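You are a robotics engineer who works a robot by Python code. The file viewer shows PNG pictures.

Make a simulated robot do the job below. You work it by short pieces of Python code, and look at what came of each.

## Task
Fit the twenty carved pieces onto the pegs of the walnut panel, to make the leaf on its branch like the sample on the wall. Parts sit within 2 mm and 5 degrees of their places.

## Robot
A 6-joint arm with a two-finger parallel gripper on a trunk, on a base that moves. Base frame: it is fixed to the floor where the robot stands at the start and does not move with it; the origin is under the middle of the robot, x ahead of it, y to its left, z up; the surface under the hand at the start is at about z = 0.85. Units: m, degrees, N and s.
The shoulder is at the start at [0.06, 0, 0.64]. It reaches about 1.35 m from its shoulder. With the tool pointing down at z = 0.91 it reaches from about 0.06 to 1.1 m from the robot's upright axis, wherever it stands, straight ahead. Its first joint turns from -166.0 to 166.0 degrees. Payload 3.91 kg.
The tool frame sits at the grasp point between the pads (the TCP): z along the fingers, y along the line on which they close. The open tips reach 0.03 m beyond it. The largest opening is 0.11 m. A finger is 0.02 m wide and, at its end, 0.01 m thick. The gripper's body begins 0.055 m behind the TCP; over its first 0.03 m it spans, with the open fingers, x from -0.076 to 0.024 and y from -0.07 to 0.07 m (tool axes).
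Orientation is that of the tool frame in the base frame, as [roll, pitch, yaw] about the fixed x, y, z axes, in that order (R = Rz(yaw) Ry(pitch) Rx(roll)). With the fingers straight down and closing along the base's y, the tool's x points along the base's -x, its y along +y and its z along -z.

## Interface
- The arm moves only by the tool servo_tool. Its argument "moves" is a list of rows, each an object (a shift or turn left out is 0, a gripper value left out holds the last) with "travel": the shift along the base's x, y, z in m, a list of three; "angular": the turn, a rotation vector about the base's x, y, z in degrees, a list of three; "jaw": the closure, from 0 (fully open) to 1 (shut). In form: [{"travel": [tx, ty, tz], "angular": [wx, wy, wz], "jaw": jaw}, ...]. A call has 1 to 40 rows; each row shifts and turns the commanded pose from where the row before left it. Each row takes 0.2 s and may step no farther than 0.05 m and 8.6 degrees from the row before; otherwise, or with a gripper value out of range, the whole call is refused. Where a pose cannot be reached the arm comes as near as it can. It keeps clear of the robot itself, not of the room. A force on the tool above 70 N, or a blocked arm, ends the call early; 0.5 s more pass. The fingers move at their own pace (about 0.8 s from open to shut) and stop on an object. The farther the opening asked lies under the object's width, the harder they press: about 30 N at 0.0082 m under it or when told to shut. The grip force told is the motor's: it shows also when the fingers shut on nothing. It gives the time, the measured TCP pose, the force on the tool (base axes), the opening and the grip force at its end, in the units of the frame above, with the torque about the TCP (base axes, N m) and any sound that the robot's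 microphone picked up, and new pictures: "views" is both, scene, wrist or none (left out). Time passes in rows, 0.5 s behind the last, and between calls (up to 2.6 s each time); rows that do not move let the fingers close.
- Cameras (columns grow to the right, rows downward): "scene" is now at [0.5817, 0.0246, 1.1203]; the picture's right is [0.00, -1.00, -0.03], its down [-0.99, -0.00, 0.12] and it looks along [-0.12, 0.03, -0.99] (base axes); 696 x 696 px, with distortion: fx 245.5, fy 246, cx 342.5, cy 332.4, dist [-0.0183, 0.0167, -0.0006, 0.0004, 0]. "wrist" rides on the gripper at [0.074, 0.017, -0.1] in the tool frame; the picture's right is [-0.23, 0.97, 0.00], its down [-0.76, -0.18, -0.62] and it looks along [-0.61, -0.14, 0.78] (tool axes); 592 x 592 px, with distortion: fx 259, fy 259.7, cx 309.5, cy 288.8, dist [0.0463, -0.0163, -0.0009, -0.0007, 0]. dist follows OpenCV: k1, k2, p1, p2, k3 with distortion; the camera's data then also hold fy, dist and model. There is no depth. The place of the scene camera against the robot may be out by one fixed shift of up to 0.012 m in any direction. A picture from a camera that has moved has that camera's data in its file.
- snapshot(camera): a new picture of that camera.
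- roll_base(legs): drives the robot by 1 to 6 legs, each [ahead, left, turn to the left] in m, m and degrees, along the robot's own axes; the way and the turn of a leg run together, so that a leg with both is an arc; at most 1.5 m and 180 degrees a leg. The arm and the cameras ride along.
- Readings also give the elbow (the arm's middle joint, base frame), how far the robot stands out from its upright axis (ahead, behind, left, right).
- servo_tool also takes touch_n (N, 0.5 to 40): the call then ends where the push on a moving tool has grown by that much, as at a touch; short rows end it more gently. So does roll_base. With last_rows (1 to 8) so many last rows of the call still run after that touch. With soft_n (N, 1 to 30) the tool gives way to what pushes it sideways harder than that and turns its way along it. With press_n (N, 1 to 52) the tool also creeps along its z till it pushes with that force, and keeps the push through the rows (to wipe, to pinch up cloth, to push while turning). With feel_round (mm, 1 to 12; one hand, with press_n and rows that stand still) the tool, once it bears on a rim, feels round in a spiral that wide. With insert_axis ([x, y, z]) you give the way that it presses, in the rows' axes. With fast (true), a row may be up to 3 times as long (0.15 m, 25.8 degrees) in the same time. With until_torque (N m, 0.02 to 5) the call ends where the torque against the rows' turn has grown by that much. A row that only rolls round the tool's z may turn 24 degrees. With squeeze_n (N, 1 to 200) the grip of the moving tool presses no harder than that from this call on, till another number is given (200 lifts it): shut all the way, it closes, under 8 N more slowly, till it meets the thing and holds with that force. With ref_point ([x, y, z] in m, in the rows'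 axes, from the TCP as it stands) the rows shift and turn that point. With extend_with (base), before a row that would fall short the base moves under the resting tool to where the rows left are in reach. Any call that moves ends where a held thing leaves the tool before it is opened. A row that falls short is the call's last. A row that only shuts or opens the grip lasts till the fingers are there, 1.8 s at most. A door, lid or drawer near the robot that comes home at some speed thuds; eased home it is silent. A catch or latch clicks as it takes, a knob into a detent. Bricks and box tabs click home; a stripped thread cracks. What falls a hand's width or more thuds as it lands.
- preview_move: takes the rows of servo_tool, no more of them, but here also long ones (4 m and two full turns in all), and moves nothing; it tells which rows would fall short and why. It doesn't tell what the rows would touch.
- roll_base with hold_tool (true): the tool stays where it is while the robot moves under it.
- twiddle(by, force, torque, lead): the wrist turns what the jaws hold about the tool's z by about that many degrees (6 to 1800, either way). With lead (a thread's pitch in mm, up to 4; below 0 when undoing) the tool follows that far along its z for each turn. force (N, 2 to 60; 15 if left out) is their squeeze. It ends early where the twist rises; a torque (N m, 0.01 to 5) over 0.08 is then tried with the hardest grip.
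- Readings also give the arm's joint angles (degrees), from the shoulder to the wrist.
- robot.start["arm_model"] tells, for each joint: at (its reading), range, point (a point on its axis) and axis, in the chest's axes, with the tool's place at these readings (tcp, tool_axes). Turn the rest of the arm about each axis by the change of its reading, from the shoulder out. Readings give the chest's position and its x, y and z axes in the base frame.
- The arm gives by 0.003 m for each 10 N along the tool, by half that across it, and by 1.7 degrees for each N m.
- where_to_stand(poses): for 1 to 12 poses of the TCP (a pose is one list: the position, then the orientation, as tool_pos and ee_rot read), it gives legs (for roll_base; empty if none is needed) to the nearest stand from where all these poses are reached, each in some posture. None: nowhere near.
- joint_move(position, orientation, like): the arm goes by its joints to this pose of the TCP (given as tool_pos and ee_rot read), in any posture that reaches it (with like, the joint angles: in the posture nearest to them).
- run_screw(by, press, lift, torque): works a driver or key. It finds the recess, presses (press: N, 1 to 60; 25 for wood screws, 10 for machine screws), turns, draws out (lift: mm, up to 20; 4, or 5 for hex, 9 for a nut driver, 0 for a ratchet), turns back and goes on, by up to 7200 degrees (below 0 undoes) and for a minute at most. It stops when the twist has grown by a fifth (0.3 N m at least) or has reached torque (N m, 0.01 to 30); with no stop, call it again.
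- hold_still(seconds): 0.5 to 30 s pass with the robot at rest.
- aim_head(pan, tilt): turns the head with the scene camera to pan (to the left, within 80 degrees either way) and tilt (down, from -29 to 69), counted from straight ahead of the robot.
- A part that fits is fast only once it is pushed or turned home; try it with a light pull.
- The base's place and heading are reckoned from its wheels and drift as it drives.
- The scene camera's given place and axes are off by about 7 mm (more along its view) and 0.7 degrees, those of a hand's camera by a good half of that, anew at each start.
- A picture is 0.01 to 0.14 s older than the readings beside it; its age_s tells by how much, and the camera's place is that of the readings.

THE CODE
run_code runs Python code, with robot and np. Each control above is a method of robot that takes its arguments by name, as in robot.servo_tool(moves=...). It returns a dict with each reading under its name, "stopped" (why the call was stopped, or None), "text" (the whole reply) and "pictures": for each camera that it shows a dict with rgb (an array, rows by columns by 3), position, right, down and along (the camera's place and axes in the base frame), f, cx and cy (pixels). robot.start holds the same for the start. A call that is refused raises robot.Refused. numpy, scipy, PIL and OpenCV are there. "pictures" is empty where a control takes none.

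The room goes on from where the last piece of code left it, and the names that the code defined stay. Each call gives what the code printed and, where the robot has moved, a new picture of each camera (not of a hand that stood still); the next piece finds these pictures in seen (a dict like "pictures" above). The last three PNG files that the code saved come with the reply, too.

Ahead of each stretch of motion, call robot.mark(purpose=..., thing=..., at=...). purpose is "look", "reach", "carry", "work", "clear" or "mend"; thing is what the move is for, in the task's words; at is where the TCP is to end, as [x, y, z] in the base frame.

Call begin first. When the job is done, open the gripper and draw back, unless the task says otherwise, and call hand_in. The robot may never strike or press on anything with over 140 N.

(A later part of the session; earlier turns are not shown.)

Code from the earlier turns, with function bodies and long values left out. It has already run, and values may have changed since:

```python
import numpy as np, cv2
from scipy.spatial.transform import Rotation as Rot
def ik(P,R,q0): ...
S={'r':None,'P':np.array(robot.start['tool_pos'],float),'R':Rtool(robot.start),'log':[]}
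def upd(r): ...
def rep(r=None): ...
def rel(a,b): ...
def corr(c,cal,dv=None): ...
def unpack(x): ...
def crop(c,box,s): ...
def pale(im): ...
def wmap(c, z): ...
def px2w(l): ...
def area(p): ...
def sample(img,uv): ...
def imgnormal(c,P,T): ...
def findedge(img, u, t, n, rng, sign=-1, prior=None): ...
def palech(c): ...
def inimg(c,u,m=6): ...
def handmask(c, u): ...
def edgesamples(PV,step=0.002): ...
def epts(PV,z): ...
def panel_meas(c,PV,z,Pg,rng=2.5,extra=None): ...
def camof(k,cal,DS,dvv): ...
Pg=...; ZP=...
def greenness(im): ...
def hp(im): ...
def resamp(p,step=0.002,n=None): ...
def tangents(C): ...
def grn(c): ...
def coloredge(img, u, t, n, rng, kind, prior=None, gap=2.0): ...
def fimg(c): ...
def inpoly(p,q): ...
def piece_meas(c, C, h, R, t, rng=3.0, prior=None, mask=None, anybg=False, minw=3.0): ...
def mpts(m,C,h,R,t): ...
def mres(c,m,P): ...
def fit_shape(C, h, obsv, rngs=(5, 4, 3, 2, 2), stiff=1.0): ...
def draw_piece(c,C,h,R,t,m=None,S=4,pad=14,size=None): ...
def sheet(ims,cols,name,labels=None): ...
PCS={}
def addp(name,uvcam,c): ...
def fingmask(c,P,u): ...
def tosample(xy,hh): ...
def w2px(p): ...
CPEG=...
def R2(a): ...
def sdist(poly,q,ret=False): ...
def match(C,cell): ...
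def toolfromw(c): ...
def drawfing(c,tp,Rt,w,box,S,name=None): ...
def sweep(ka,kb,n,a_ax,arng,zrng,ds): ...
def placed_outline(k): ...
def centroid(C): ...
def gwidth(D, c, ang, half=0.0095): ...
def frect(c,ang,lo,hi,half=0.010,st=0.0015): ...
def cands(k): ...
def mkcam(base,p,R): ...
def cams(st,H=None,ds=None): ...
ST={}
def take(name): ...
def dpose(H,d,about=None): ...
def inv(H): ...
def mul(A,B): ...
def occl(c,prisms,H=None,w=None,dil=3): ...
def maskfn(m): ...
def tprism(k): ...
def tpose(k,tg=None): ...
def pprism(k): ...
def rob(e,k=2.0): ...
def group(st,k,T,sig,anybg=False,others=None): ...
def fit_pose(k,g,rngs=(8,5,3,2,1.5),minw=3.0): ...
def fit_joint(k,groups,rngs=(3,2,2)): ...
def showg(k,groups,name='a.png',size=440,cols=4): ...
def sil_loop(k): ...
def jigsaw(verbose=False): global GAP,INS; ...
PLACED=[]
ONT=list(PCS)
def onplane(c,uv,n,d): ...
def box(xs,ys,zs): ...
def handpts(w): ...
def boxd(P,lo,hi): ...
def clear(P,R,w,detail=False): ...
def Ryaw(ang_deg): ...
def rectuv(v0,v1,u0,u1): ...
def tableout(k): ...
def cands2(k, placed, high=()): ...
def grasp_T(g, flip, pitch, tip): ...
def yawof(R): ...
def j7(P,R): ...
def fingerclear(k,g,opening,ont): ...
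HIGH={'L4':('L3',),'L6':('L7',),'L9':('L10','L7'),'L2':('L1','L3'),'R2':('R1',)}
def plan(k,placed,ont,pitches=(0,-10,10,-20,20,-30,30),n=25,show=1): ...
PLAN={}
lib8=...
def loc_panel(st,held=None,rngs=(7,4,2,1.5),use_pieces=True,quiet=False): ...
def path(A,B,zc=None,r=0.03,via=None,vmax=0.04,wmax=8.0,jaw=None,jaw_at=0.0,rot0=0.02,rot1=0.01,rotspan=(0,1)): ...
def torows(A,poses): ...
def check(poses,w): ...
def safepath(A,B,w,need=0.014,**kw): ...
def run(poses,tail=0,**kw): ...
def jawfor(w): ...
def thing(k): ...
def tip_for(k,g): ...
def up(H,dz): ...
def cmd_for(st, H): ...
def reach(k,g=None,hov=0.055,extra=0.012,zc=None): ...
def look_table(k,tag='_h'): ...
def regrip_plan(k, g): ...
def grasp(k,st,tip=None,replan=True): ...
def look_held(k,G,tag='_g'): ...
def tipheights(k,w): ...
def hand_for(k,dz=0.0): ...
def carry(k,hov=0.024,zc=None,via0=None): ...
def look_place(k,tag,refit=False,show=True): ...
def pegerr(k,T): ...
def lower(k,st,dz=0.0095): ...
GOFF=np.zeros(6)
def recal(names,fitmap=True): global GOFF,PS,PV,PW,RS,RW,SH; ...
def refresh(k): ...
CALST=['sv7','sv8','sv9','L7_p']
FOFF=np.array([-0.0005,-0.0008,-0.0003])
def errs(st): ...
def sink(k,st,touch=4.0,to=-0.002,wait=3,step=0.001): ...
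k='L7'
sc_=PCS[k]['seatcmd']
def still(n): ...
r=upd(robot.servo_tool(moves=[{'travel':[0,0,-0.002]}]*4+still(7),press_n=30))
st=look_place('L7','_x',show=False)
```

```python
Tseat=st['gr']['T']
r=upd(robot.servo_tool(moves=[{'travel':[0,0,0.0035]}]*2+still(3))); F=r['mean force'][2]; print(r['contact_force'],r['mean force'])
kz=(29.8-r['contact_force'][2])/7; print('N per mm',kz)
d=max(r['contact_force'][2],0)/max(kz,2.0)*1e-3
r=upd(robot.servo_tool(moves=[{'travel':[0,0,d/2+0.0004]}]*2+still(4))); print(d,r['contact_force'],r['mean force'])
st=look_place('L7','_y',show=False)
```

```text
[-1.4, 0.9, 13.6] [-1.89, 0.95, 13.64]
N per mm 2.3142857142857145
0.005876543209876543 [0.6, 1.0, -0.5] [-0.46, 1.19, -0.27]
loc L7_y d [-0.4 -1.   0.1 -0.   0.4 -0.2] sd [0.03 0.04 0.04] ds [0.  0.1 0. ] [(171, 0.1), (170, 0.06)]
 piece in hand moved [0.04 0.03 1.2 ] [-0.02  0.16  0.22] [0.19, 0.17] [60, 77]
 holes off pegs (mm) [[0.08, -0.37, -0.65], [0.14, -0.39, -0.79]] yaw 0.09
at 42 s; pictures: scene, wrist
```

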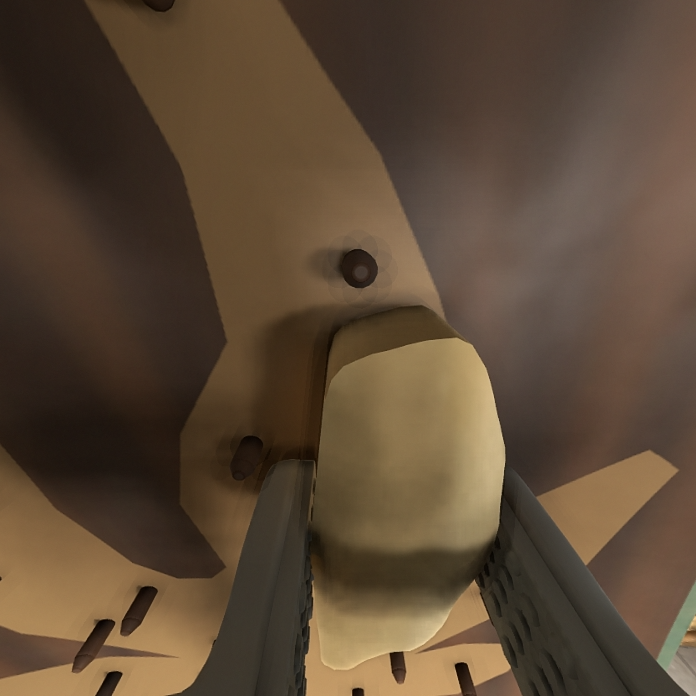

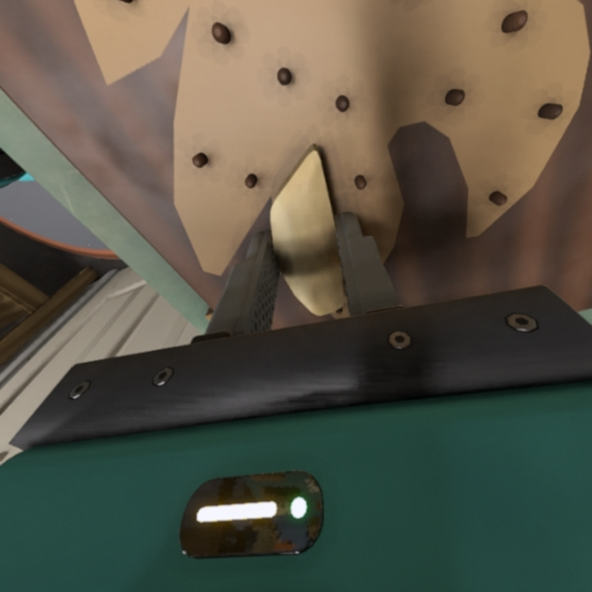

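```python
lib12='''
def record(k,T):
    p=PCS[k]; a=np.arctan2(T[1][1,0],T[1][0,0]); a=p['tg'][2]+(a-p['tg'][2]+np.pi)%(2*np.pi)-np.pi
    p['fix']=np.r_[T[0][:2],a]; p['at']=tpose(k,p['fix'])
    if k not in PLACED: PLACED.append(k)
    jigsaw()
def release(k,ease=0.0,extra=0.0045):
    w=S['r']['grip_width']; j=jawfor(w+extra); P=S['P']+[0,0,ease]
    robot.mark(purpose='clear',thing=thing(k),at=[float(v) for v in P+[0,0,0.03]])
    ps_=([(P,S['R'],None)] if ease else [])+[(P,S['R'],j)]; run(ps_); rep()
def reach(k,g=None,hov=0.055,extra=0.012,zc=None,tail=3):
    g=g or PLAN[k]; p=PCS[k]; G=grasp_T(g,g['flip'],g['pitch'],tip_for(k,g)); A=up(mul((p['t'],p['R']),G),hov); op=g['w']+extra; g['op']=op
    A=(A[0]-GOFF[:3],A[1]); zc=zc or max(A[0][2]+0.008,ZP+0.03+0.045)
    ps_,cl,j=safepath((S['P'],S['R']),A,op,zc=zc,jaw=jawfor(op),jaw_at=0.035,rot0=0.03); print('reach',k,len(ps_),'rows',cl,j)
    robot.mark(purpose='reach',thing=thing(k),at=[float(v) for v in A[0]-[0,0,hov]])
    run(ps_,tail=tail); return look_table(k)
def cmd_for(st,H,gain=1.0):
    # the commanded pose that brings the hand to H; the settled offset is partly the seen one, partly the usual one
    off=gain*(st['H'][0]-st['cmd'][0])+(1-gain)*(GOFF[:3] if 'ME' in st else 0)
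    rv=Rot.from_matrix(st['H'][1]@st['cmd'][1].T).as_rotvec()*gain
    return H[0]-off,Rot.from_rotvec(-rv).as_matrix()@H[1]
def grasp(k,st,tip=None,replan=True):
    if replan: PLAN[k]=regrip_plan(k,PLAN[k])
    g=PLAN[k]; g['tip']=tip or tip_for(k,g); G=grasp_T(g,g['flip'],g['pitch'],g['tip']); A=mul(st['gr']['T'],G); Cm=cmd_for(st,A,0.8)
    robot.mark(purpose='reach',thing=thing(k),at=[float(v) for v in Cm[0]])
    ps_=path((S['P'],S['R']),Cm,via=[Cm[0]+[0,0,0.025]],vmax=0.022,rot0=0,rot1=0.025,rotspan=(0,0.7))
    ps_+=[(Cm[0],Cm[1],None),(Cm[0],Cm[1],1.0)]; run(ps_); rep()
    return look_held(k,G)
def carry(k,hov=None,zc=None,tail=5):
    if hov is None:
        O=placed_outline(k); near=[np.median(PCS[j]['h']) for j in PLACED if sdist(placed_outline(j)[::2],O[::2]).min()<0.012]
        hov=max(near)+0.0065 if near else 0.013
    B=hand_for(k,hov); B=(B[0]-GOFF[:3],B[1]); w=S['r']['grip_width']; zc=zc or hand_for(k,0.047)[0][2]
    ps_,cl,j=safepath((S['P'],S['R']),B,w,zc=zc,rot0=0.03,rot1=0.03,r=0.022); print('carry',k,len(ps_),'rows',cl,j)
    robot.mark(purpose='carry',thing=thing(k),at=[float(v) for v in hand_for(k)[0]])
    if k in ONT: ONT.remove(k)
    run(ps_,tail=tail); rep(); st=look_place(k,'_p',True); errs(st); return st
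def insert(k,st,to=-0.0012,touch=9.0,gain=0.9,tag='_t'):
    dz=st['err'][:,2].mean()/1e3; Cm=cmd_for(st,hand_for(k,0),gain); z0=S['P'][2]-Cm[0][2]
    zs=[z0-0.0005,z0-0.0012]; 
    while zs[-1]>to+1e-5: zs.append(max(zs[-1]-(0.003 if zs[-1]>0.0115 else 0.0015),to))
    ps_=[(Cm[0]+[0,0,z],Cm[1],None) for z in zs]; PCS[k]['seatcmd']=Cm
    robot.mark(purpose='carry',thing=thing(k),at=[float(v) for v in Cm[0]])
    rows=torows((S['P'],S['R']),ps_); r=upd(robot.servo_tool(moves=rows,touch_n=touch)); S['P'],S['R']=ps_[-1][0].copy(),Cm[1]
    print('t',r['clock'],'F',r['contact_force'],'T',r['wrist_torque'],(r['stopped'] or '')[:60],r.get('sound',''))
    s2=look_place(k,tag)
    if r['stopped']: S['P']=Cm[0]+[0,0,s2['err'][:,2].mean()/1e3]; s2['cmd']=(S['P'].copy(),S['R'].copy())
    print(' piece itself:',pegerr(k,s2['gr']['T']).round(2).tolist(),'tilt',np.degrees(s2['gr']['T'][1][:2,2]).round(1))
    return s2
'''
open('lib12.py','w').write(lib12); exec(lib12)
robot.mark(purpose='carry',thing=thing('L7'),at=[float(v) for v in sc_[0]])
S['P']=sc_[0]+[0,0,-0.0007]; S['R']=sc_[1]
run([(S['P']-[0,0,0.0014],S['R'],None)]); rep()
record('L7',Tseat); release('L7')
s_=take('L7_z'); print((s_['H0'][0]-s_['cmd'][0])*1e3)
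lib8=lib8; CALST+=['L7_s']
ORDER=['L1','L3','L4','L6','L11','L10','L9','L2','L5','L8','B2','B6','B5','B7','B3','B1','B4','R1','R2']
PLAN['L1']=plan('L1',PLACED,ONT)
st=reach('L1'); rep(); errs(st)
```

```text
t 42.5 pos [0.4359, -0.2371, 0.8989] rot [-179.7, -0.2, 74.2] F [0.0, 1.7, 0.5] T [0.01, -0.02, 0.03] w 0.0326 g 30.0 stop None
t 43.1 pos [0.4335, -0.2375, 0.8982] rot [-179.7, -0.1, 74.4] F [-1.0, -0.2, 3.0] T [0.0, -0.02, 0.01] w 0.0373 g 0.0 stop None
[-1.0562 -0.4113  0.6341]
L1 tot 0.6 ang 59 w 25 s -6 ov 7 span 19 wedge 0.11 peg 2.5 nb {} | pitch 0 yaw -22>-30 j7 50>14 (0.023, 'bench') (0.017, 'sample') fc 43
reach L1 16 rows (0.053, 'bench') 74
seen off by [ 0.7 -0.5 -0.2] [ 0.36 -0.4  -0.19] [0.21, 0.27] [202, 178]
shape res 0.10 h [13.3 13.6 14.5]
L1 moved [ 0.01 -0.01  0.04] sd [0.09 0.07 0.08] res 0.10 h 13.6
inset 0.92 gap 1.77
t 47.7 pos [0.5262, 0.2492, 0.9379] rot [179.8, 0.2, 157.3] F [-0.6, 0.2, -0.3] T [0.0, 0.03, -0.01] w 0.0366 g 0.0 stop None
   H-cmd [-3.1  -1.99 -0.25] [ 0.13 -0.15 -0.3 ] reading-cmd [-3.3 -3.4 -0.3]
at 48 s; pictures: scene, wrist, a.png
```

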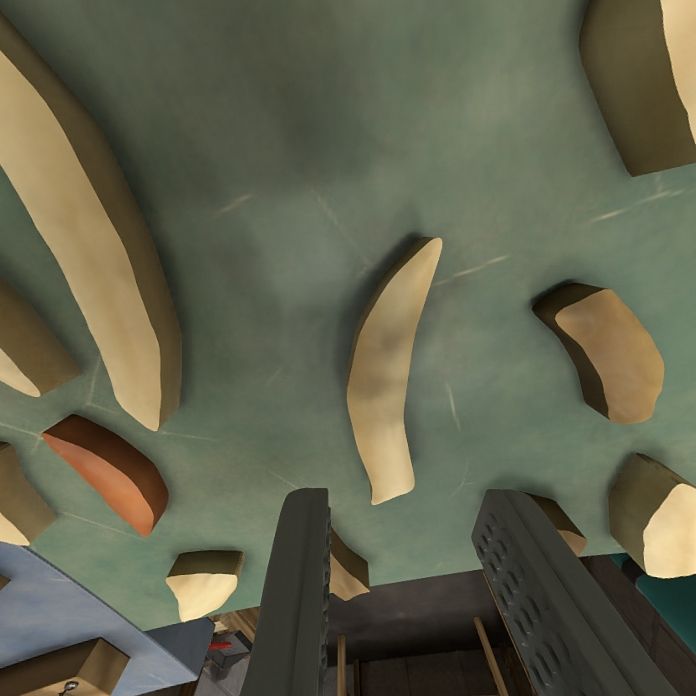

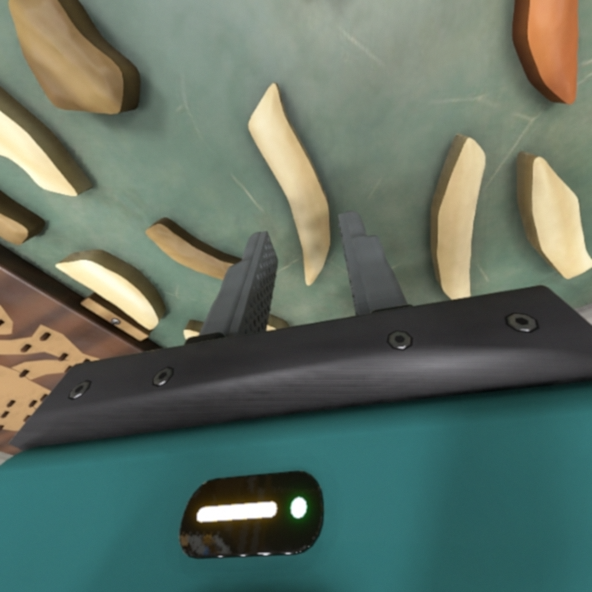

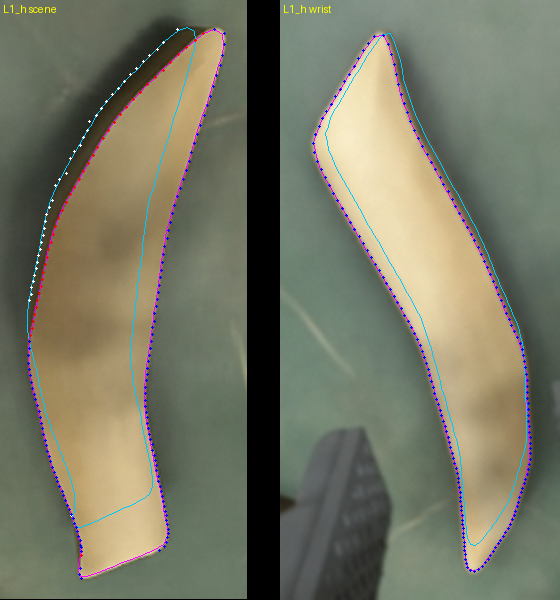

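```python
def settled(k,st):
    s2=take(k+'_h2'); g2=group(s2,k,st['gr']['T'],[.004,.004,.001,.005,.005,.05]); fit_pose(k,g2); s2['gr']=g2
    print('moved since',((mul(inv(g2['T']),s2['H'])[0]-mul(inv(st['gr']['T']),st['H'])[0])*1e3).round(2)); return s2
s2=settled('L1',st); errs(s2)
st=grasp('L1',s2); errs(st)
```

```text
moved since [0.06 0.12 0.06]
   H-cmd [-3.1  -1.99 -0.25] [ 0.13 -0.15 -0.3 ] reading-cmd [-3.3 -3.4 -0.3]
grip w 24.4 s -6 ov 8 span 18 wedge 0.12 peg 2.4 {} fc 42.9
t 49.3 pos [0.5315, 0.25, 0.8848] rot [179.8, 0.1, 157.4] F [0.8, -0.6, 0.3] T [0.03, -0.01, 0.0] w 0.024 g 30.3 stop None
L1 moved [ 0.13 -0.07 -0.02] sd [0.08 0.06 0.06] res 0.09 h 13.8
inset 0.92 gap 1.77
in hand: off plan [ 2.4 -0.3  1.4] [ 0.1  -0.23 -0.  ] z 0.8504 tilt [-0.28  0.  ] [0.3, 0.41] [146, 145] res 0.10
fingertips over the bottom (mm) [4.4 4.5 4.3 4.4] h 13.8
   H-cmd [-0.54 -2.05  1.31] [-0.08  0.22 -0.27] reading-cmd [-0.4 -2.5  1.5]
at 49 s; pictures: scene, wrist, a.png
```

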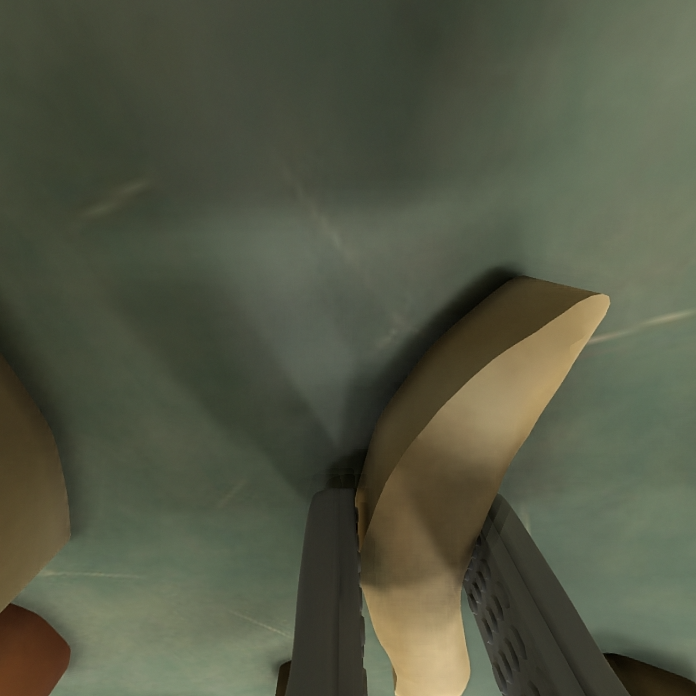

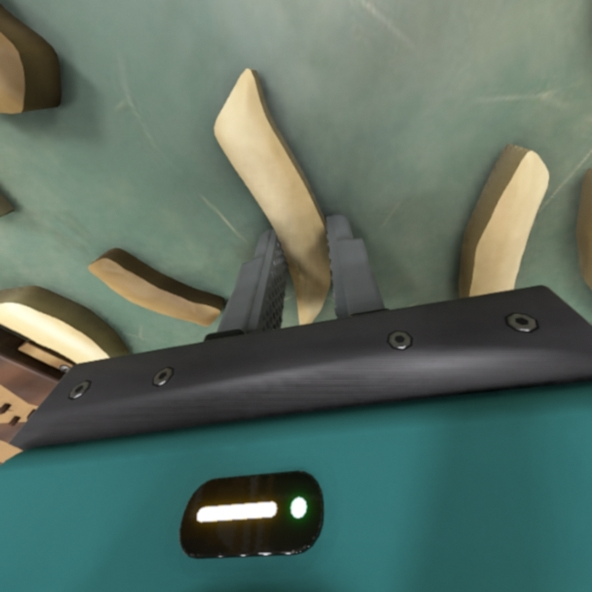

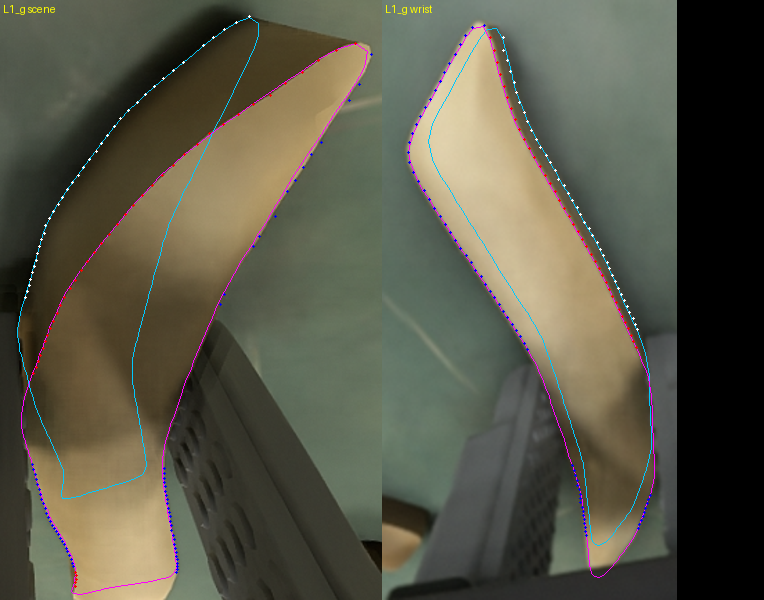

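```python
lib13='''
def fingers_at(k,extra=0.0022):
    H=hand_for(k); w=S['r']['grip_width']; out=[]
    for sg in(1,-1):
        q=np.array([(-.01,sg*(w/2),.03),(.01,sg*(w/2),.03),(.01,sg*(w/2+.0105+extra),.03),(-.01,sg*(w/2+.0105+extra),.03)])+FOFF
        out.append(resamp((q@H[1].T+H[0])[:,:2],0.0015))
    pd=np.minimum(*[sdist(F,Pg[:,:2]) for F in out])-0.0025
    for j in PLACED+[k]: pd[list(CPEG[j])]=1
    F=np.concatenate(out); nb={j:round(float(d)*1e3,1) for j in PLACED for d in [sdist(placed_outline(j)[::2],F).min()] if d<0.005}
    print('finger room: peg %d %.1f mm'%(pd.argmin(),pd.min()*1e3),nb); return pd.min()
'''
exec(lib13)
fingers_at('L1'); st=carry('L1')
```

```text
finger room: peg 20 3.2 mm {}
carry L1 14 rows (0.014, 'sample') 51
t 53.9 pos [0.553, -0.14, 0.9174] rot [179.9, -0.4, 149.2] F [0.3, -0.1, -0.7] T [-0.02, 0.01, -0.03] w 0.024 g 30.0 stop None
loc L1_p d [-1.2 -1.4  0.1  0.5  0.9  0.7] sd [0.03 0.03 0.04] ds [ 0.04  0.2  -0.15] [(250, 0.08), (335, 0.08), (66, 0.45)]
 piece in hand moved [0.07 0.13 0.01] [0.16 0.02 0.12] [0.25, 0.25] [132, 125]
 holes off pegs (mm) [[-0.12, 0.48, 14.3], [-0.1, 0.53, 14.48]] yaw -0.11
   H-cmd [-0.57 -0.67  1.27] [ 0.11  0.25 -0.23] reading-cmd [ 0.8 -0.4  1.7]
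at 54 s; pictures: scene, wrist, a.png
```

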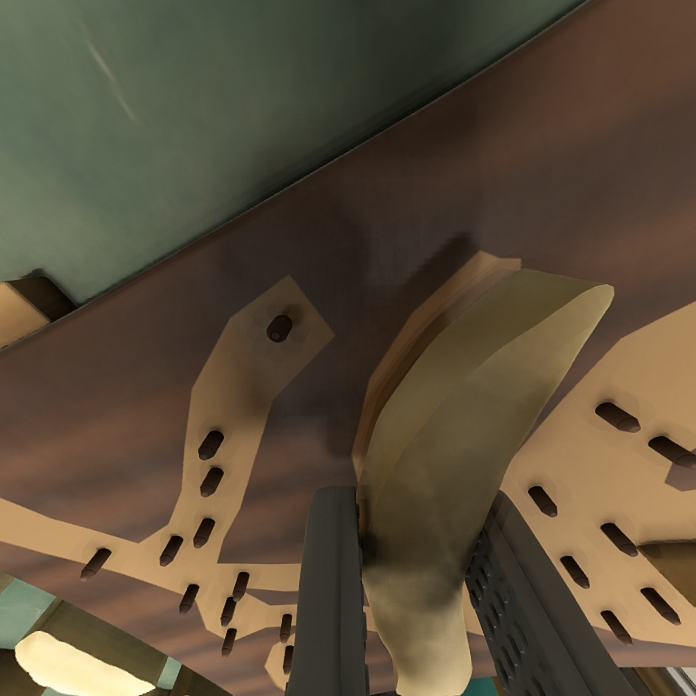

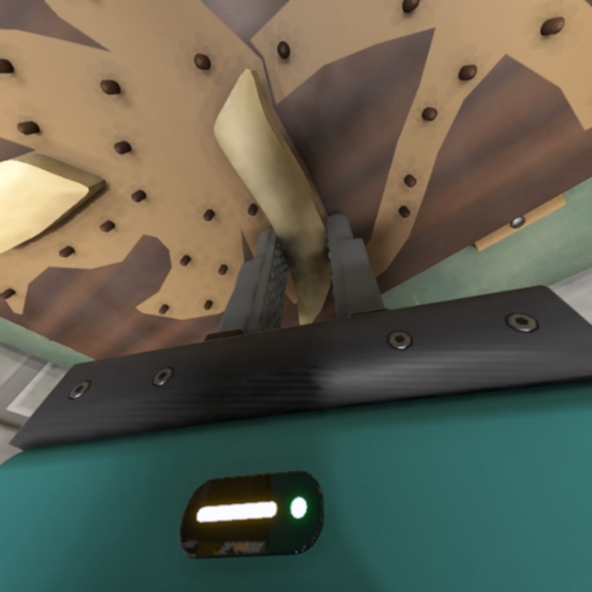

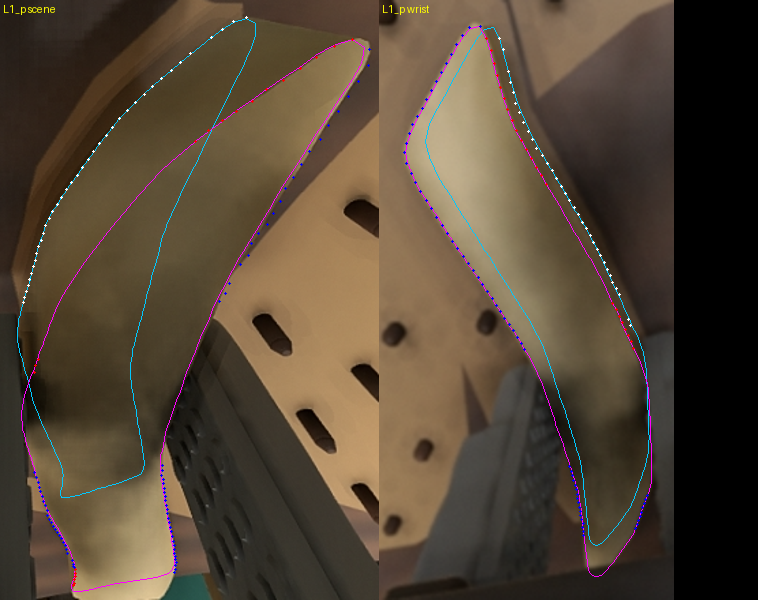

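```python
CALST+=['L1_p']
s2=insert('L1',st)
```

```text
t 56.2 F [0.4, -0.9, 0.1] T [-0.02, -0.04, 0.0]  
loc L1_t d [-0.8 -0.4  1.1  0.7 -0.8  1.1] sd [0.03 0.03 0.04] ds [ 0.02  0.22 -0.15] [(225, 0.08), (274, 0.07), (48, 0.54)]
 piece in hand moved [-0.02  0.04  0.  ] [ 0.09 -0.02  0.01] [0.24, 0.21] [147, 139]
 holes off pegs (mm) [[-0.33, -0.29, 0.55], [-0.31, -0.24, 0.46]] yaw -0.11
 piece itself: [[-0.35, -0.25, 0.56], [-0.33, -0.21, 0.48]] tilt [-0.2 -0.1]
at 56 s; pictures: scene, wrist, a.png
```

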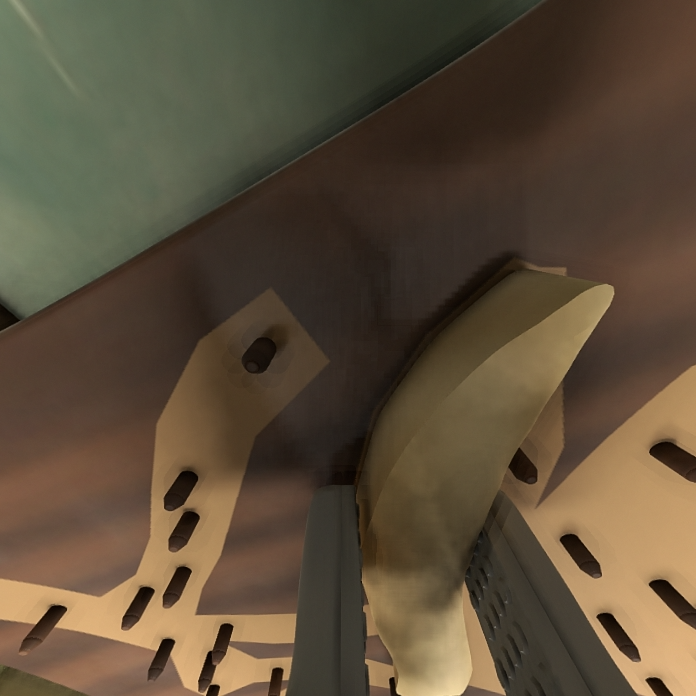

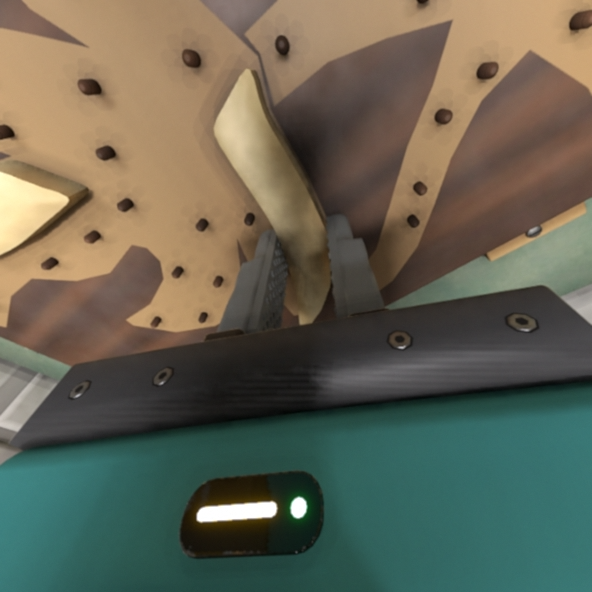

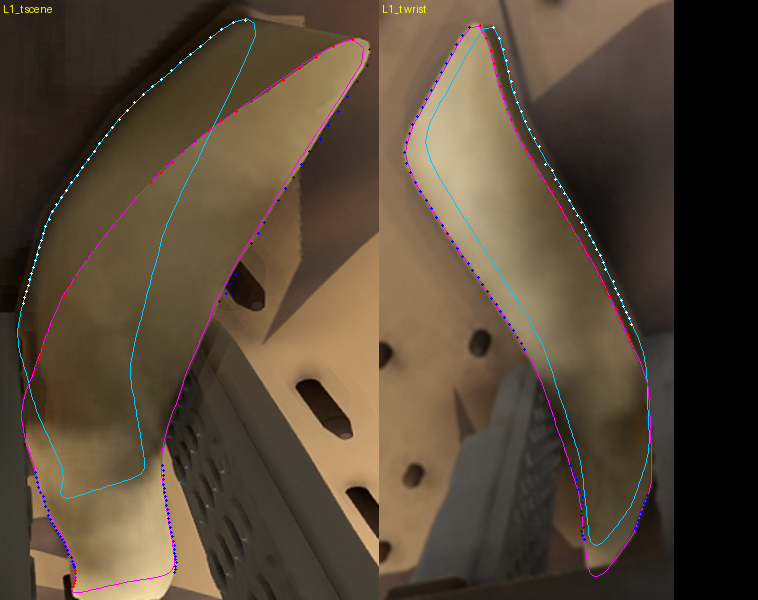

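```python
def seat(k,d=0.003):
    robot.mark(purpose='work',thing=thing(k),at=[float(v) for v in S['P']])
    run([(S['P']-[0,0,d],S['R'],None)]); print('F',S['r']['contact_force']); s2=look_place(k,'_u',show=False); print(' piece itself:',pegerr(k,s2['gr']['T']).round(2).tolist()); return s2
s2=seat('L1'); record('L1',s2['gr']['T']); release('L1',ease=0.002)
recal(CALST)
exec(open('lib9.py').read().split('def cmd_for')[0])
import inspect
def plan(k,placed,ont,pitches=(0,-10,10,-20,20,-30,30),n=25,show=1,jl=167):
    p=PCS[k]; out=[]
    for g in cands2(k,placed,HIGH.get(k,()))[:n]:
        fc=fingerclear(k,g,g['w']+0.012,ont)
        for flip in(0,1):
            for pit in pitches:
                G=grasp_T(g,flip,pit,0.003); A=mul((p['t'],p['R']),G); B=mul(tpose(k),G)
                ca=clear(*A,g['w']+.012,True); cb=min(clear(*B,g['w'],True),clear(B[0]+[0,0,.03],B[1],g['w'],True)); ca=min(ca,clear(A[0]+[0,0,.055],A[1],g['w']+.012,True)); ja,jb=j7(*A),j7(*B)
                cost=g['cost']+abs(pit)/(4 if k in HIGH else 12)+max(0.016-ca[0],0)/0.003+max(0.016-cb[0],0)/0.003+(max(abs(ja),abs(jb))>jl)*50+(abs(ja-jb)+abs(ja-j7(S['P'],S['R'])))/400+max(0.003-fc,0)/0.001
                out.append(dict(g,flip=flip,pitch=pit,tot=cost,ca=ca,cb=cb,ja=ja,jb=jb,fc=fc,ya=yawof(A[1]),yb=yawof(B[1])))
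    out.sort(key=lambda g:g['tot'])
    for g in out[:show]: print('%s tot %.1f ang %d w %.0f s %.0f ov %.0f span %.0f wedge %.2f peg %.1f nb %s | pitch %d yaw %d>%d j7 %d>%d'%(k,g['tot'],np.degrees(g['ang']+p['tg'][2])%180,g['w']*1e3,g['s']*1e3,g['ov']*1e3,g['span']*1e3,g['wedge'],g['peg']*1e3,{j:round(float(d)*1e3,1) for j,d in g['nb'].items()},g['pitch'],g['ya'],g['yb'],g['ja'],g['jb']),g['ca'],g['cb'],'fc %.0f'%(g['fc']*1e3))
    plan.all=out; return out[0] if out else None
PLAN['L3']=plan('L3',PLACED,ONT,show=5)
```

```text
F [-0.3, 3.9, 7.2]
loc L1_u d [-0.6 -0.5  0.2 -2.4  1.2  1.4] sd [0.03 0.03 0.04] ds [ 0.03  0.24 -0.15] [(218, 0.09), (267, 0.07), (47, 0.52)]
 piece in hand moved [-0.09 -0.01 -0.  ] [-0.05  0.11 -0.03] [0.22, 0.17] [143, 140]
 holes off pegs (mm) [[-0.33, -0.3, -0.23], [-0.31, -0.25, -0.32]] yaw -0.11
 piece itself: [[-0.43, -0.32, -0.26], [-0.4, -0.25, -0.3]]
t 57.3 pos [0.5511, -0.1425, 0.9021] rot [179.8, 0.0, 149.7] F [0.3, 0.5, -0.3] T [0.01, 0.01, 0.03] w 0.0289 g 0.0 stop None
cal [-0.54  0.81  0.14  0.75 -0.07  0.02 -0.4   0.24  0.19  0.54  0.61 -0.04  0.11  0.7   0.09 -0.52 -1.1  -0.08 -0.44 -0.41 -0.22]
sd  [0.36 0.37 0.88 1.22 1.26 1.69 0.33 0.43 1.44 1.22 1.24 1.69 0.04 0.04 1.41 0.34 0.34 0.85 1.02 1.12 1.5 ]
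map moved 0.018699919998042866 res [0.05, 0.05, 0.05, 0.06, 0.04, 0.05, 0.07, 0.05, 0.07, 0.06, 0.06, 0.06]
[[-0.5, -0.8, -0.0], [-1.0, -1.2, -0.5], [-0.1, -0.7, -0.2], [-0.7, -1.5, 0.2], [0.0, -1.2, -0.2], [-1.2, -1.5, 0.1]]
L3 tot 2.7 ang 49 w 26 s -3 ov 8 span 18 wedge 0.20 peg 2.2 nb {} | pitch -20 yaw -4>-220 j7 14>-164 (0.034, 'sample') (0.04, 'sample') fc 21
L3 tot 2.7 ang 42 w 25 s 6 ov 11 span 18 wedge 0.15 peg -3.2 nb {} | pitch -10 yaw -12>-227 j7 21>-156 (0.017, 'sample') (0.055, 'bench') fc 21
L3 tot 2.7 ang 48 w 26 s -1 ov 8 span 18 wedge 0.19 peg 2.0 nb {} | pitch -20 yaw -6>-221 j7 16>-163 (0.035, 'sample') (0.04, 'sample') fc 21
L3 tot 2.9 ang 43 w 26 s 5 ov 8 span 19 wedge 0.12 peg -2.2 nb {} | pitch -10 yaw -10>-226 j7 20>-157 (0.015, 'sample') (0.055, 'bench') fc 21
L3 tot 3.0 ang 40 w 25 s 8 ov 18 span 19 wedge 0.23 peg -3.6 nb {} | pitch -10 yaw -13>-229 j7 23>-155 (0.018, 'sample') (0.055, 'bench') fc 21
at 57 s; pictures: scene, wrist
```

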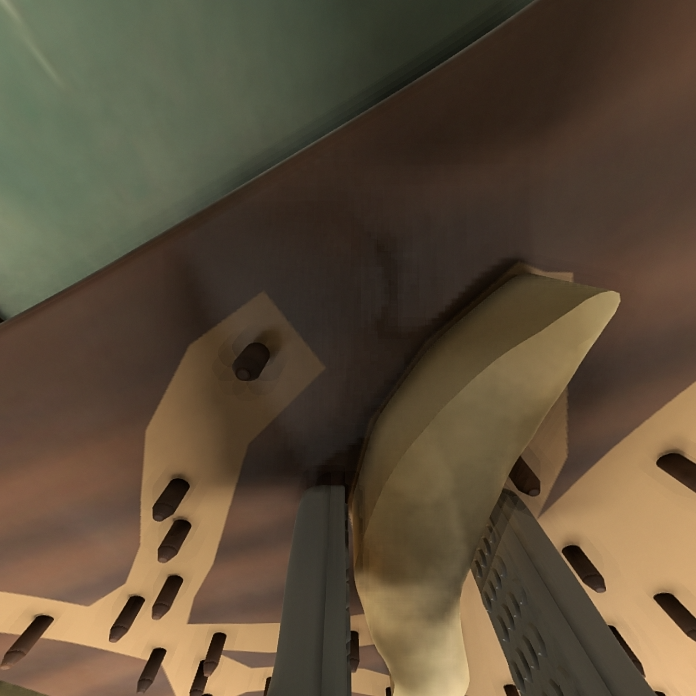

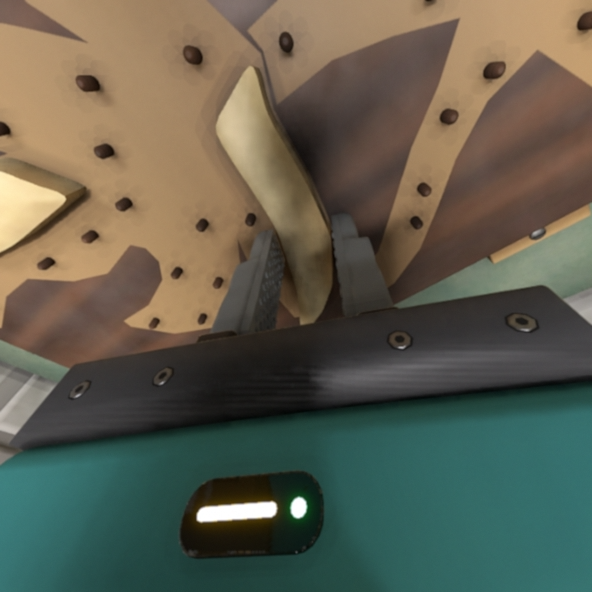

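```python
PLAN['L3']=plan('L3',PLACED,ONT,pitches=(0,),show=3,jl=169)
lib14='''
def release(k,ease=0.002,extra=None):
    if extra is None:
        extra=0.0048
        if k in HIGH or min(tipheights(k,S['r']['grip_width']))>7.8 or fingers_at(k,0.0037)>0.0008: extra=0.0075
        if k not in HIGH and any(d<0.5 for d in fingers_at.nb.values()): extra=0.0048
    w=S['r']['grip_width']; j=jawfor(w+extra); P=S['P']+[0,0,ease]
    robot.mark(purpose='clear',thing=thing(k),at=[float(v) for v in P+[0,0,0.03]])
    ps_=([(P,S['R'],None)] if ease else [])+[(P,S['R'],j)]; run(ps_); rep()
'''
exec(lib13.replace("print('finger room","fingers_at.nb=nb; print('finger room")); exec(lib14)
st=reach('L3'); rep(); errs(st); print(S['r']['joint angles'])
```

```text
L3 tot 4.0 ang 39 w 25 s 11 ov 18 span 19 wedge 0.10 peg -3.7 nb {} | pitch 0 yaw -195>-50 j7 -156>28 (0.012, 'sample') (0.041, 'bench') fc 22
L3 tot 4.2 ang 40 w 25 s 11 ov 6 span 19 wedge 0.10 peg -3.8 nb {} | pitch 0 yaw -193>-49 j7 -158>26 (0.012, 'sample') (0.041, 'bench') fc 22
L3 tot 4.6 ang 40 w 25 s 9 ov 6 span 19 wedge 0.09 peg -3.7 nb {} | pitch 0 yaw -193>-49 j7 -158>26 (0.01, 'sample') (0.041, 'bench') fc 22
reach L3 27 rows (0.012, 'sample') 157
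seen off by [ 1.4  0.  -0.1] [-0.15  0.11  0.  ] [0.18, 0.18] [159, 146]
shape res 0.08 h [13.9 14.2 14.5]
L3 moved [-0.01 -0.02  0.  ] sd [0.11 0.11 0.12] res 0.09 h 14.2
inset 0.92 gap 1.76
t 64.2 pos [0.5949, 0.0736, 0.945] rot [179.7, 0.1, -15.2] F [-0.1, 0.7, 0.4] T [0.0, 0.02, 0.01] w 0.0367 g 0.1 stop None
   H-cmd [ 1.21 -3.11  1.65] [-0.22  0.11 -0.09] reading-cmd [ 0.9 -3.4  1.5]
[-8.1, -5.0, 0.0, 108.5, -0.2, 76.5, -156.8]
at 64 s; pictures: scene, wrist, a.png
```

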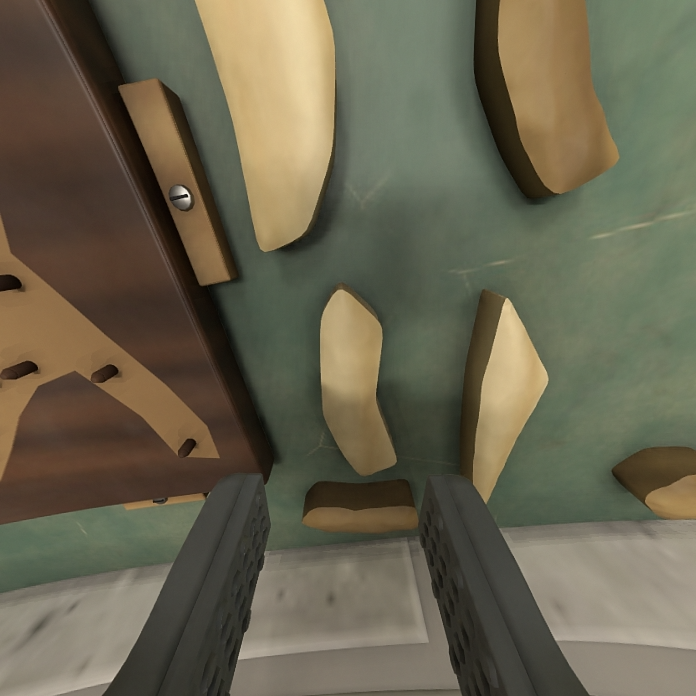

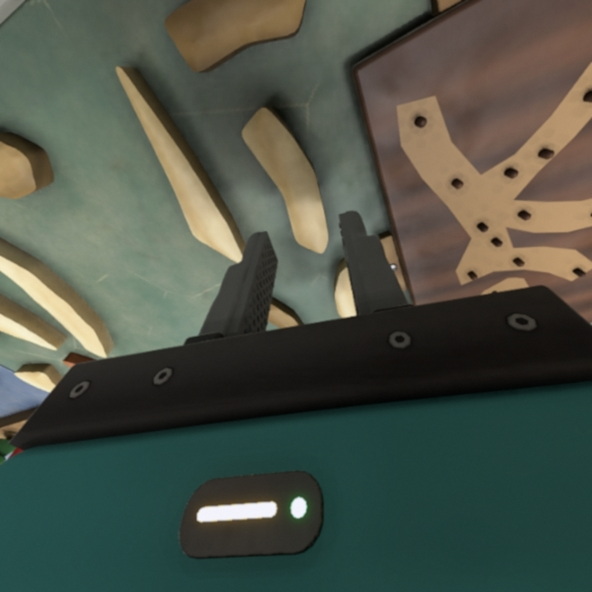

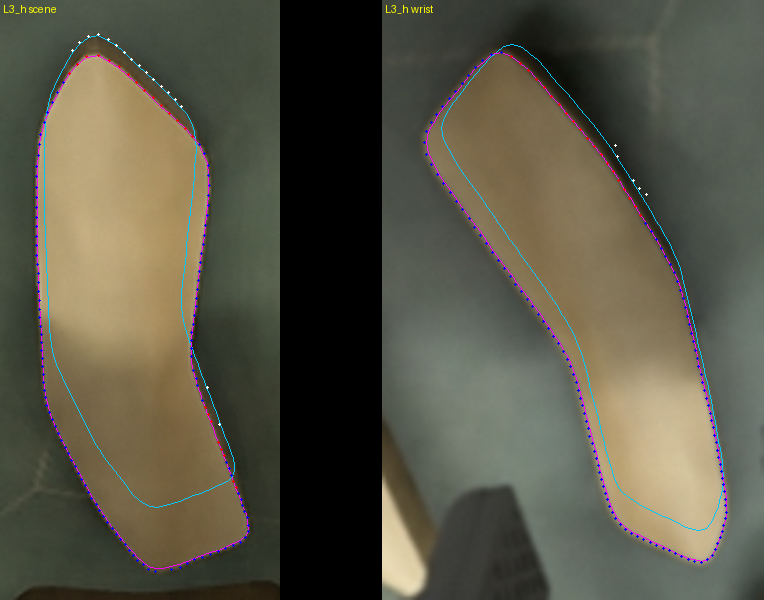

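```python
def qof(H):
    az=np.degrees(np.arctan2(H[0][1],H[0][0]-0.06)); return ik(H[0],H[1],[-az,-10,0,110,0,80,j7(*H)])[0]
for n in ['L7_h','L7_g','L7_p','L7_q','L7_r','L7_s','L1_h','L1_g','L1_p','L1_t','L3_h']:
    s_=ST[n]; Hh=(s_['H'][0]-GOFF[:3],s_['H'][1]) if 'ME' in s_ else s_['H0']; print(n,(qof(Hh)-qof(s_['cmd']))[[0,1,3,4,5,6]].round(2),qof(s_['cmd'])[[0,1,3,4,5,6]].round(1))
```

```text
L7_h [ 0.03 -0.02 -0.17 -0.12  0.25 -0.1 ] [-21.7   3.9  99.9  -0.   76.2 114.7]
L7_g [ 0.08 -0.01 -0.02 -0.24  0.14 -0.09] [-21.7   5.  104.7   0.1  70.3 114.7]
L7_p [ 0.1   0.2  -0.15  0.12 -0.05  0.06] [ 32.2 -13.6 118.7  -0.1  75.   73.8]
L7_q [ 0.07  0.07 -0.1   0.36  0.04 -0.29] [ 31.9 -13.5 120.2  -0.3  73.5  73.9]
L7_r [-0.08 -0.1   0.06  0.11 -0.08  0.15] [ 31.9 -13.4 120.3  -0.5  73.3  74.3]
L7_s [ 0.   -0.08  0.07  0.07 -0.11  0.07] [ 31.9 -13.4 120.3  -0.5  73.3  74.3]
L1_h [ 0.05 -0.42  0.44  0.05 -0.21  0.24] [-28.3  -5.1 109.5  -0.   75.6  50.8]
L1_g [ 0.18 -0.09 -0.05  0.04  0.37  0.07] [-28.1  -3.9 114.2   0.1  69.3  50.5]
L1_p [-0.02  0.04 -0.18  0.05  0.37  0.25] [ 15.8  -6.8 113.5   0.2  73.4  14.7]
L1_t [ 0.05 -0.1  -0.23  0.13  0.38  0.22] [ 15.7  -6.5 114.9  -0.   71.5  14.7]
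L3_h [ 0.27  0.1  -0.27 -0.21  0.31 -0.13] [  -8.3   -4.6  108.5   -0.    76.1 -156.7]
at 64 s; pictures: none, as the robot has not moved
```

```python
lib15='''
def cmd_grasp(st,A):
    e=st['H'][0]-st['cmd'][0]; rad=A[0][:2]-[0.06,0]; rad=np.r_[rad/np.linalg.norm(rad),0]; tan=np.array([-rad[1],rad[0],0])
    off=0.75*(e@tan)*tan+(0.25*(e@rad)-0.0003)*rad+np.array([0,0,0.001])
    rv=Rot.from_matrix(st['H'][1]@st['cmd'][1].T).as_rotvec()*0.6
    return A[0]-off,Rot.from_rotvec(-rv).as_matrix()@A[1]
def grasp(k,st,tip=None,replan=True,close=True):
    if replan: PLAN[k]=regrip_plan(k,PLAN[k])
    g=PLAN[k]; g['tip']=tip or tip_for(k,g); G=grasp_T(g,g['flip'],g['pitch'],g['tip']); g['G']=G; A=mul(st['gr']['T'],G); Cm=cmd_grasp(st,A)
    assert clear(*A,g['op'])>0.004, clear(*A,g['op'],True)
    robot.mark(purpose='reach',thing=thing(k),at=[float(v) for v in Cm[0]])
    ps_=path((S['P'],S['R']),Cm,via=[Cm[0]+[0,0,0.025]],vmax=0.022,rot0=0,rot1=0.025,rotspan=(0,0.7))
    ps_+=[(Cm[0],Cm[1],None)]
    if close: ps_+=[(Cm[0],Cm[1],1.0)]
    run(ps_); rep()
    if close: s2=look_held(k,G); fingers_at(k); return s2
'''
exec(lib15)
st=grasp('L3',st,replan=False); errs(st)
import shutil; shutil.copy('a.png','b.png')
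st=carry('L3')
```

```text
t 65.8 pos [0.5928, 0.0744, 0.89] rot [179.6, 0.2, -15.2] F [0.2, 0.5, 0.2] T [-0.01, -0.04, -0.01] w 0.0239 g 30.1 stop None
L3 moved [-0.01  0.01  0.01] sd [0.11 0.1  0.11] res 0.09 h 14.1
inset 0.92 gap 1.76
in hand: off plan [ 0.7 -0.6  1.3] [ 0.57 -0.2  -1.6 ] z 0.8504 tilt [ 0.13 -0.33] [0.22, 0.16] [72, 105] res 0.08
fingertips over the bottom (mm) [9.6 9.7 9.4 9.4] h 14.1
finger room: peg 24 -3.9 mm {}
   H-cmd [-1.68 -4.    2.33] [-0.17  0.   -0.23] reading-cmd [-2.  -4.   2.7]
carry L3 31 rows (0.011, 'sample') 157
t 73.8 pos [0.5276, -0.1966, 0.9226] rot [179.7, -0.2, 127.9] F [0.9, 0.3, -0.3] T [-0.03, -0.04, 0.0] w 0.0239 g 29.7 stop None
loc L3_p d [-0.7 -0.4 -0.   1.5  1.5  0. ] sd [0.05 0.04 0.04] ds [ 0.11  0.06 -0.15] [(334, 0.1), (257, 0.1), (390, 0.3)]
 piece in hand moved [ 0.07 -0.12  0.04] [ 0.07 -0.15 -0.16] [0.35, 0.2] [64, 112]
 holes off pegs (mm) [[-1.07, -1.34, 15.2], [-1.07, -1.33, 15.29]] yaw -0.01
   H-cmd [-1.49 -2.31  2.09] [0.04 0.24 0.15] reading-cmd [-2.  -3.1  1.8]
at 74 s; pictures: scene, wrist, b.png, a.png
```

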